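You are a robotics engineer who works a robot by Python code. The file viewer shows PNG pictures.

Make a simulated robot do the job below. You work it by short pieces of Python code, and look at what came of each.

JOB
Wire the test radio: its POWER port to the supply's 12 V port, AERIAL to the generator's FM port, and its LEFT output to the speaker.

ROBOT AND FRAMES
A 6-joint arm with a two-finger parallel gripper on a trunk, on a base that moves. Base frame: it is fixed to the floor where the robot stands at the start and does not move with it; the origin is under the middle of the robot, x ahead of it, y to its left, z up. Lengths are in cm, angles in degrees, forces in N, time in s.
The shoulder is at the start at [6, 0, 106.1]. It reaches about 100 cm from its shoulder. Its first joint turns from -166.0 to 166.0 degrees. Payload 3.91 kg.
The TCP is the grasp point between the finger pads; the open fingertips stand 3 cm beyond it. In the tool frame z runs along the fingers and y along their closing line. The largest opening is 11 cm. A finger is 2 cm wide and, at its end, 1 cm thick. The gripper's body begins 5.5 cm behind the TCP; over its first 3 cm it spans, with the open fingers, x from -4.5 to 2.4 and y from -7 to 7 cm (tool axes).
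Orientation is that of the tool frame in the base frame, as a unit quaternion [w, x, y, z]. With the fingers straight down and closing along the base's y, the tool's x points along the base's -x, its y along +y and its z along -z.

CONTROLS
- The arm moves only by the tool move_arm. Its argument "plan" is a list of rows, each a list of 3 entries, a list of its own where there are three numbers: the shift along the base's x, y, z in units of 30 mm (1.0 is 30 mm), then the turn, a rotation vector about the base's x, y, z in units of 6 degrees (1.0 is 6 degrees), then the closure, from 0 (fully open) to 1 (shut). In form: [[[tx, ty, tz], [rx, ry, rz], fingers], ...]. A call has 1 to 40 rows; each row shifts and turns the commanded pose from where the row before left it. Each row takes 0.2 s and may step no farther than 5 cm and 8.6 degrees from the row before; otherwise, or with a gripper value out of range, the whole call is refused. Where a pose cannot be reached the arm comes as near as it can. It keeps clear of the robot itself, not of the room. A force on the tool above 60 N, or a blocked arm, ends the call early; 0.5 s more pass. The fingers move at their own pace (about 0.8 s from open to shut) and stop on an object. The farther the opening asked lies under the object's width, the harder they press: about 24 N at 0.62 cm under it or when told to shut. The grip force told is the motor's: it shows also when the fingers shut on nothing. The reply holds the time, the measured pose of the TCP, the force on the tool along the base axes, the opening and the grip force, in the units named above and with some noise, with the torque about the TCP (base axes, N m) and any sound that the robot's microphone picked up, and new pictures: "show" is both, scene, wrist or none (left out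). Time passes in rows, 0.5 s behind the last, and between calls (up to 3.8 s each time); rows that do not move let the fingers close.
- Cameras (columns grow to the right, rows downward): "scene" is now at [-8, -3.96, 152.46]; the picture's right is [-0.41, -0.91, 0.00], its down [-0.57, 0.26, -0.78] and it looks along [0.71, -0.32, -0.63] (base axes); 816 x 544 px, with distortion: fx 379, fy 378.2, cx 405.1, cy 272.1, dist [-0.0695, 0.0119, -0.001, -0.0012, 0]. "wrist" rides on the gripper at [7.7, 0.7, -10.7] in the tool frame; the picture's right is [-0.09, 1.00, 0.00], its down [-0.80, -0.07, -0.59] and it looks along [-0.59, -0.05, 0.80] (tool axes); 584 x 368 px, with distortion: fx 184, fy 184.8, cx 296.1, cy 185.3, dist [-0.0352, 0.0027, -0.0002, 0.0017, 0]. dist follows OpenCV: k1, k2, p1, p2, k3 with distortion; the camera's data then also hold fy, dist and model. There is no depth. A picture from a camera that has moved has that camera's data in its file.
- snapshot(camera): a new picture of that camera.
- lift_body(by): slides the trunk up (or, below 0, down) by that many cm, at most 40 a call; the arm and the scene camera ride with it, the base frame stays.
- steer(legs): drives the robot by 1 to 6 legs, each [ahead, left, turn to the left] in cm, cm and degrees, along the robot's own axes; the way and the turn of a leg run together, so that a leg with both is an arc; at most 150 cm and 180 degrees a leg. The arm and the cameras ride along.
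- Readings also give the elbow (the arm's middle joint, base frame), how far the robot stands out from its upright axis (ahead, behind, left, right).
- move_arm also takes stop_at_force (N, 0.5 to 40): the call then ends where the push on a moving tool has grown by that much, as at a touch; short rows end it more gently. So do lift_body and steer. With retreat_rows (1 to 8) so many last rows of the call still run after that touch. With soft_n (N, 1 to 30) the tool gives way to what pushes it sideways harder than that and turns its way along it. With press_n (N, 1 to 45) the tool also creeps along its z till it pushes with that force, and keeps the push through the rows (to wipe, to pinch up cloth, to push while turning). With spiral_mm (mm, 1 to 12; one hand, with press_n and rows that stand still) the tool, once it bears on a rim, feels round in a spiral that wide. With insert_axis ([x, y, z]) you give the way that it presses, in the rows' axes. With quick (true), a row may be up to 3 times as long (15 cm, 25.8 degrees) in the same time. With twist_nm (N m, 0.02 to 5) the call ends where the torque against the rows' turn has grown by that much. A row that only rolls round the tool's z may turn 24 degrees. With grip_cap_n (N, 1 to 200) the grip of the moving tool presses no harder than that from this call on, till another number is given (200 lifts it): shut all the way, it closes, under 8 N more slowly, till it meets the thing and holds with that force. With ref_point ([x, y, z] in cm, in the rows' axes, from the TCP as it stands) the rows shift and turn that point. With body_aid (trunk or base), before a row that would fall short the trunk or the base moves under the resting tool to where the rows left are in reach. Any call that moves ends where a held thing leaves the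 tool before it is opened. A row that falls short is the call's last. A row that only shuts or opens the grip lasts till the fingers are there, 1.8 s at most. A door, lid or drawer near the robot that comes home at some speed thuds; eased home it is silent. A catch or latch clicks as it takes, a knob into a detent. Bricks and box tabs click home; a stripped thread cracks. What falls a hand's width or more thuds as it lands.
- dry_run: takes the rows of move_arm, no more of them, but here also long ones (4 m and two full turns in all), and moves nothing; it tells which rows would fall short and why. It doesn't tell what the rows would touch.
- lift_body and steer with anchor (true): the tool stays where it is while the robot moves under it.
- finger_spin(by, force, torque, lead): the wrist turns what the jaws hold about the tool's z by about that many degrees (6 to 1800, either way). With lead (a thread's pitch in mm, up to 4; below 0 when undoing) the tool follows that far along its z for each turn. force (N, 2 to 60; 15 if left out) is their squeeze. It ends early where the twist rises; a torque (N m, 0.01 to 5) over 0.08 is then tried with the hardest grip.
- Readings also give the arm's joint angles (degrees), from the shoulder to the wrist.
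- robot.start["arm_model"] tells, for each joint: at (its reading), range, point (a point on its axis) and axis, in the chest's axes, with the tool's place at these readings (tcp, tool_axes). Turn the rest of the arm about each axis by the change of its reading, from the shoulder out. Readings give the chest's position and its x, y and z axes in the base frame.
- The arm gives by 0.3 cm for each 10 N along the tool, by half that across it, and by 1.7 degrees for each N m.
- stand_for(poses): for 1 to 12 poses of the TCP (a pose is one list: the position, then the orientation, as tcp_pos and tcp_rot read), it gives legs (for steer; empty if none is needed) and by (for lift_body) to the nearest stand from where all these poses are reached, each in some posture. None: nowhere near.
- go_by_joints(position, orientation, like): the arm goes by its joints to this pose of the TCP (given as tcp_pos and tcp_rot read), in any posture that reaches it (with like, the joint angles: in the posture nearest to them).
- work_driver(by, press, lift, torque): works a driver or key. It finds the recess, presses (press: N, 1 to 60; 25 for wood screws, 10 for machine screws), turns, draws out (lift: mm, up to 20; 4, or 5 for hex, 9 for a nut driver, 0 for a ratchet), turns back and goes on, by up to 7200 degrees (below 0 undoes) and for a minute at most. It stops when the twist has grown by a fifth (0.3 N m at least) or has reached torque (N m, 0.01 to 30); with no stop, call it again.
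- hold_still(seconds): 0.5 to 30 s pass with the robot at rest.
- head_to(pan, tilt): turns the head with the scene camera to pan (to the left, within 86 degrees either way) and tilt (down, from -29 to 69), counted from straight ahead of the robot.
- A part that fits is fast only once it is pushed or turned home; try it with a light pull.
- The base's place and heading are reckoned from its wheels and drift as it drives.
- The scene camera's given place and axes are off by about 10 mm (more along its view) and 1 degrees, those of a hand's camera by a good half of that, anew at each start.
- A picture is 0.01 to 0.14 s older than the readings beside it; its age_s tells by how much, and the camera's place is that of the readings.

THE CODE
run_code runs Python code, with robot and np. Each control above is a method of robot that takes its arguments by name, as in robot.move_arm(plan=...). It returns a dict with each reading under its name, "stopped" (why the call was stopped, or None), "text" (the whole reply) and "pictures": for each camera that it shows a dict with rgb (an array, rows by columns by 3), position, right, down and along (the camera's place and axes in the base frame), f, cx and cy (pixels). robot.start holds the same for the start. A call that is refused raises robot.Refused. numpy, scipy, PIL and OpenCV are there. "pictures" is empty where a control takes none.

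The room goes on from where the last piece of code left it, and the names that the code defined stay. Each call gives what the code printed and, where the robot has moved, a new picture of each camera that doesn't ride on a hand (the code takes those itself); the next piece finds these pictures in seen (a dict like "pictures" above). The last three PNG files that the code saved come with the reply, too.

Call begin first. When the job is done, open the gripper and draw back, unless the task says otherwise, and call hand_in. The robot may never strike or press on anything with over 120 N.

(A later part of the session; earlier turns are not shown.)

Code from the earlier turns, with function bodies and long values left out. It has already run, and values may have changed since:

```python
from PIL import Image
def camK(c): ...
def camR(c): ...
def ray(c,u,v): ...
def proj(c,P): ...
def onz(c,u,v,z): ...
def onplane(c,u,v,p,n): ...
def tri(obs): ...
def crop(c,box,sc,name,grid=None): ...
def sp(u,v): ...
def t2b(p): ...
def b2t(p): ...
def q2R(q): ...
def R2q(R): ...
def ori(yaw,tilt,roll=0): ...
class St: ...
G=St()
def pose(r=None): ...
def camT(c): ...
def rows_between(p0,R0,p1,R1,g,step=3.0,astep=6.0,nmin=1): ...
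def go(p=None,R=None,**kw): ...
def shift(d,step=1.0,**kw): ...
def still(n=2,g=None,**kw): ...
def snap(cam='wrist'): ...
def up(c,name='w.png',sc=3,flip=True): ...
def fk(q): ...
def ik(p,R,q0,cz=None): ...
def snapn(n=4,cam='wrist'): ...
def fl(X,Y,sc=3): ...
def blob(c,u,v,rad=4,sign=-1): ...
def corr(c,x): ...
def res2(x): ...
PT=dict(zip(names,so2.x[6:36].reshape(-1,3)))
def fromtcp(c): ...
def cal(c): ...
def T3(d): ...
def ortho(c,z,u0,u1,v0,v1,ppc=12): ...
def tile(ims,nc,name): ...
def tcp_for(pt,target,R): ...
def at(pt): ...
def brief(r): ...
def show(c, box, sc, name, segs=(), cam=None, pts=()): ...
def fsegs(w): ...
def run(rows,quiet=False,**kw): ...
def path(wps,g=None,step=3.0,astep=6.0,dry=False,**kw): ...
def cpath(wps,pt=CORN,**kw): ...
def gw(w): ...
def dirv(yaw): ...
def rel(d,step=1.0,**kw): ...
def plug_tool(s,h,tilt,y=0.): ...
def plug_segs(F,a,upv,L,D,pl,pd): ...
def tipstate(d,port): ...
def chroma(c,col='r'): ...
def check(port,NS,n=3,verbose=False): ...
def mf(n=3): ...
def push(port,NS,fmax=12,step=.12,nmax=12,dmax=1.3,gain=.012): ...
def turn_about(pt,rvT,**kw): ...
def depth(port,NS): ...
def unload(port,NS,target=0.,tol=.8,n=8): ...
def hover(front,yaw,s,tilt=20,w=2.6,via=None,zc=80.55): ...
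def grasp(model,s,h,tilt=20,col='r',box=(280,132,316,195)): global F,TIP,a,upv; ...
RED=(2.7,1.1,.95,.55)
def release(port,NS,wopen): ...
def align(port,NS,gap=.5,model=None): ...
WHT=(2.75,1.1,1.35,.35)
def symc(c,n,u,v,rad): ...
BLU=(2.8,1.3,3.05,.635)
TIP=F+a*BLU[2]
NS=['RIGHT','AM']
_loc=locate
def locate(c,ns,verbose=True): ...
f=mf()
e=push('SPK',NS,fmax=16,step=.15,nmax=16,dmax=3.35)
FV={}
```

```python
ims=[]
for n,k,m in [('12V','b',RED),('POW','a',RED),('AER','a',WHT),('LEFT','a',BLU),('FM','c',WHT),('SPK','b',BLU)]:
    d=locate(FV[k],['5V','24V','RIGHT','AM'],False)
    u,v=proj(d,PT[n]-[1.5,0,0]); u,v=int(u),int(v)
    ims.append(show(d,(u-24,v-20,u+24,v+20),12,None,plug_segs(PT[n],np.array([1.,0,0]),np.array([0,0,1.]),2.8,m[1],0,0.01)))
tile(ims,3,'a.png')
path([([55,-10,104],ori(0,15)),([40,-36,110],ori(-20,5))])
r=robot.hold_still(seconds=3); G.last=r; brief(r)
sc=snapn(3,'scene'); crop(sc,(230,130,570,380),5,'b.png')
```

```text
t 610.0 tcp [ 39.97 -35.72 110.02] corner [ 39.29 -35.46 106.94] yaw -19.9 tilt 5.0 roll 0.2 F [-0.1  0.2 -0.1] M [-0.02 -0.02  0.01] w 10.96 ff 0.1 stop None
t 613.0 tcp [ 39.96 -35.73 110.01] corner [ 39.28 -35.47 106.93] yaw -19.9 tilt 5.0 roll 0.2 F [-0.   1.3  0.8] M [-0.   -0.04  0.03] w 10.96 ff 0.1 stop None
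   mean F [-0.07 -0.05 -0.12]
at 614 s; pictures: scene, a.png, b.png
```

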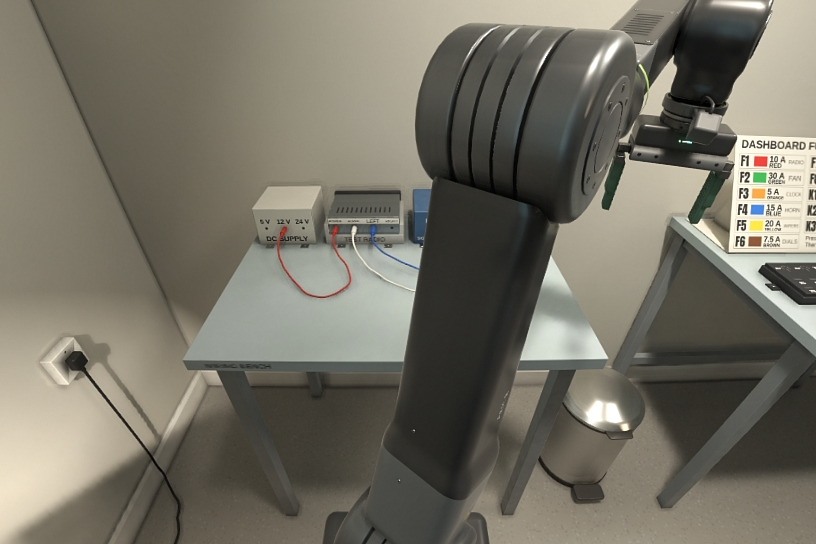

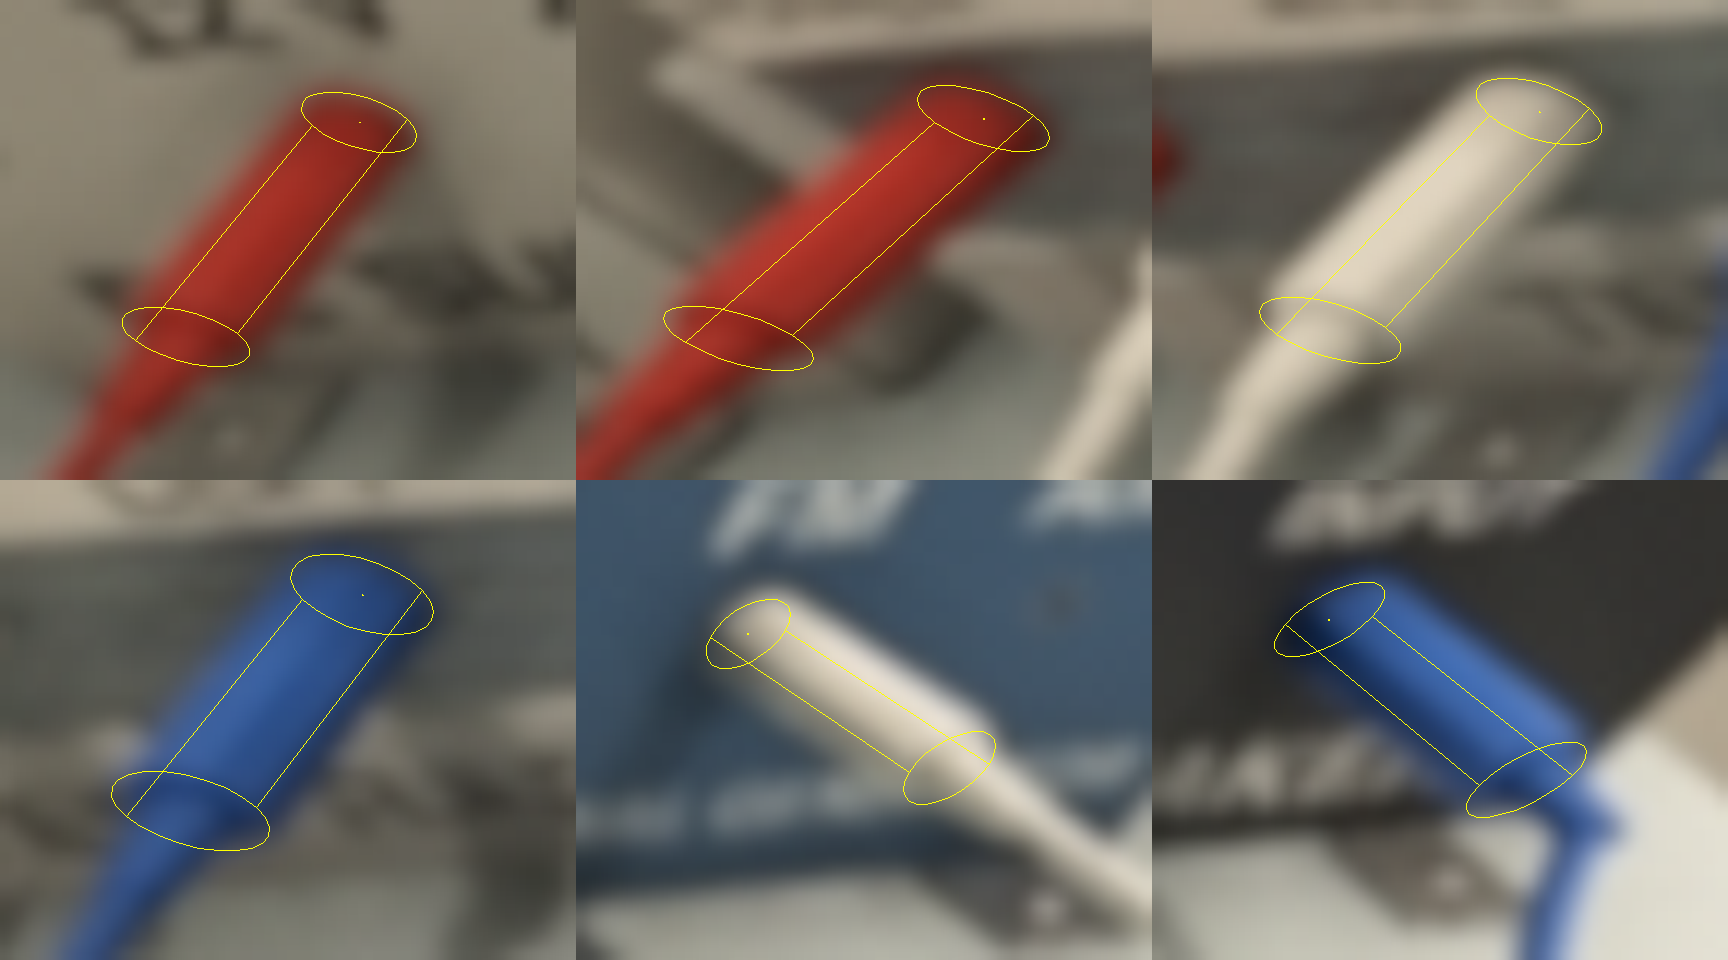

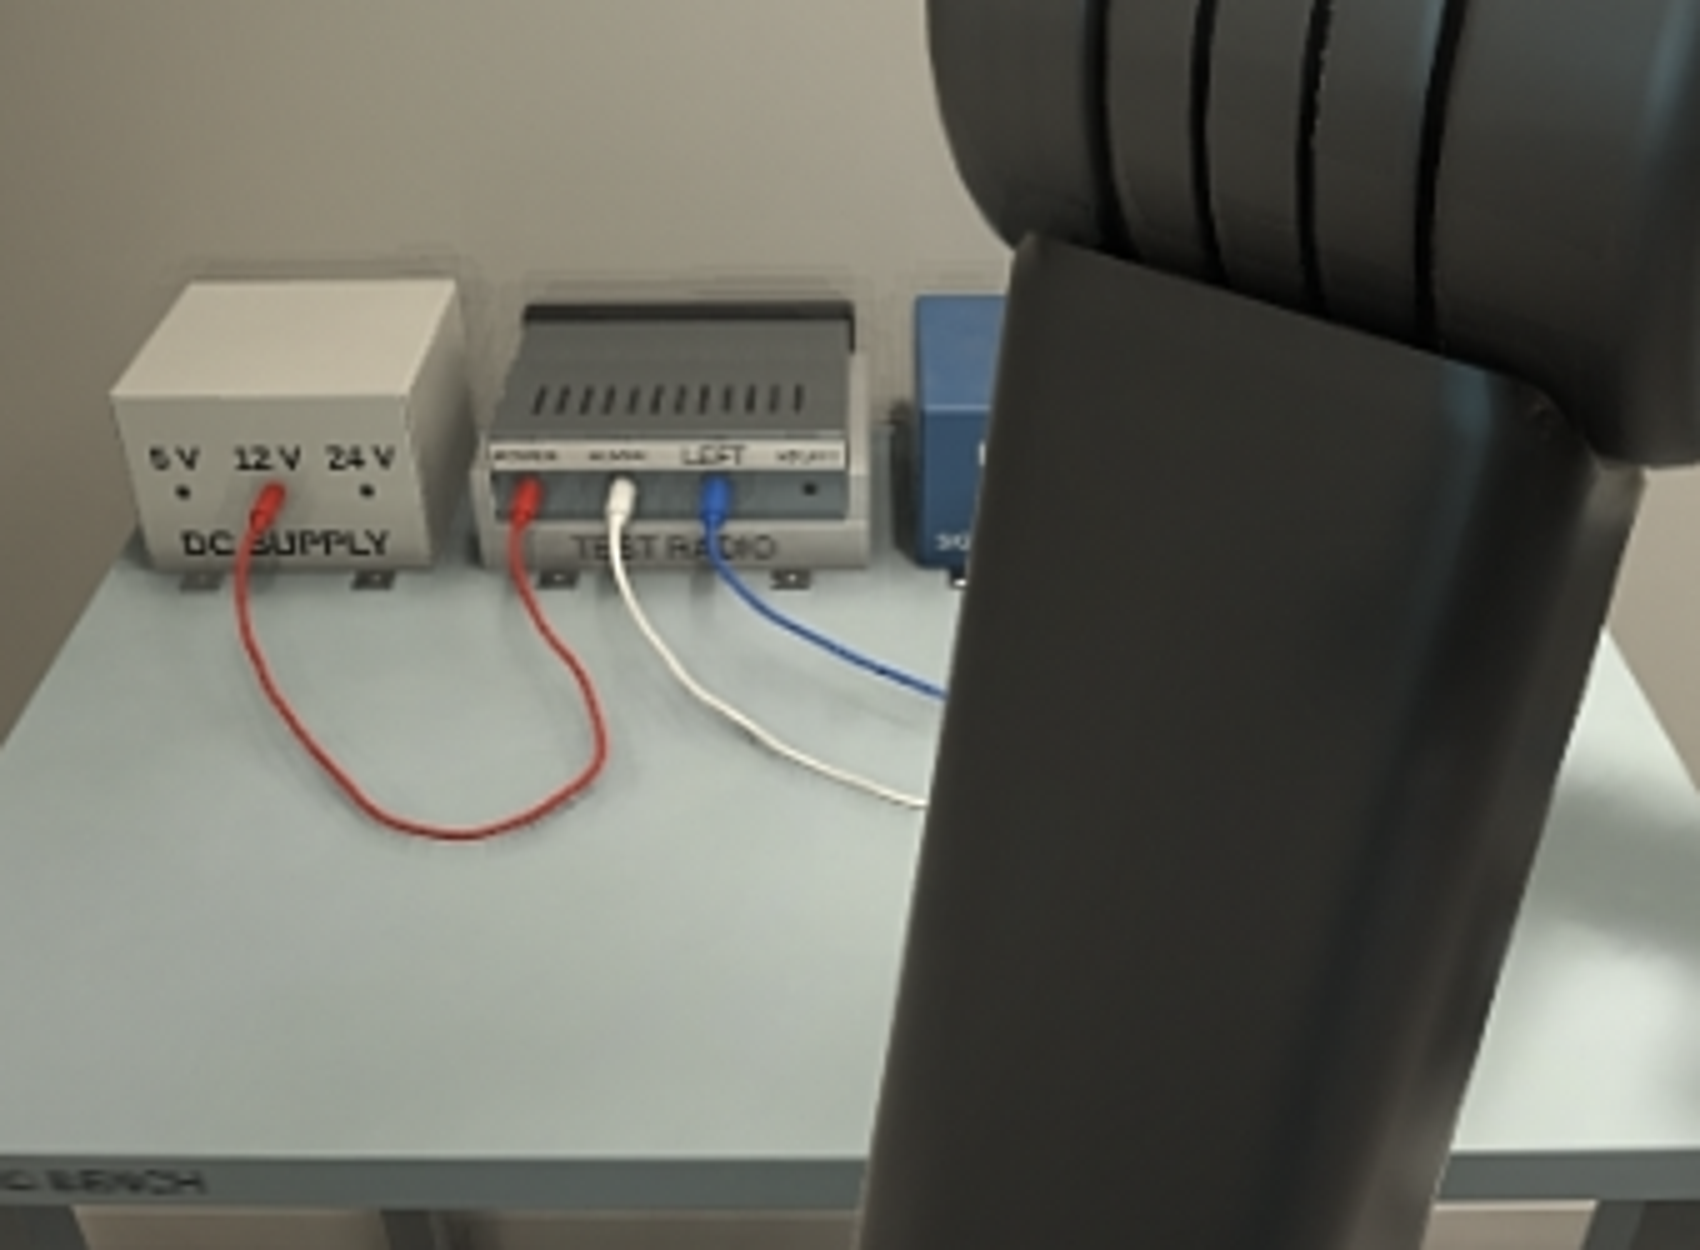

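Request:
hand_in()

```text
Handed in.
```

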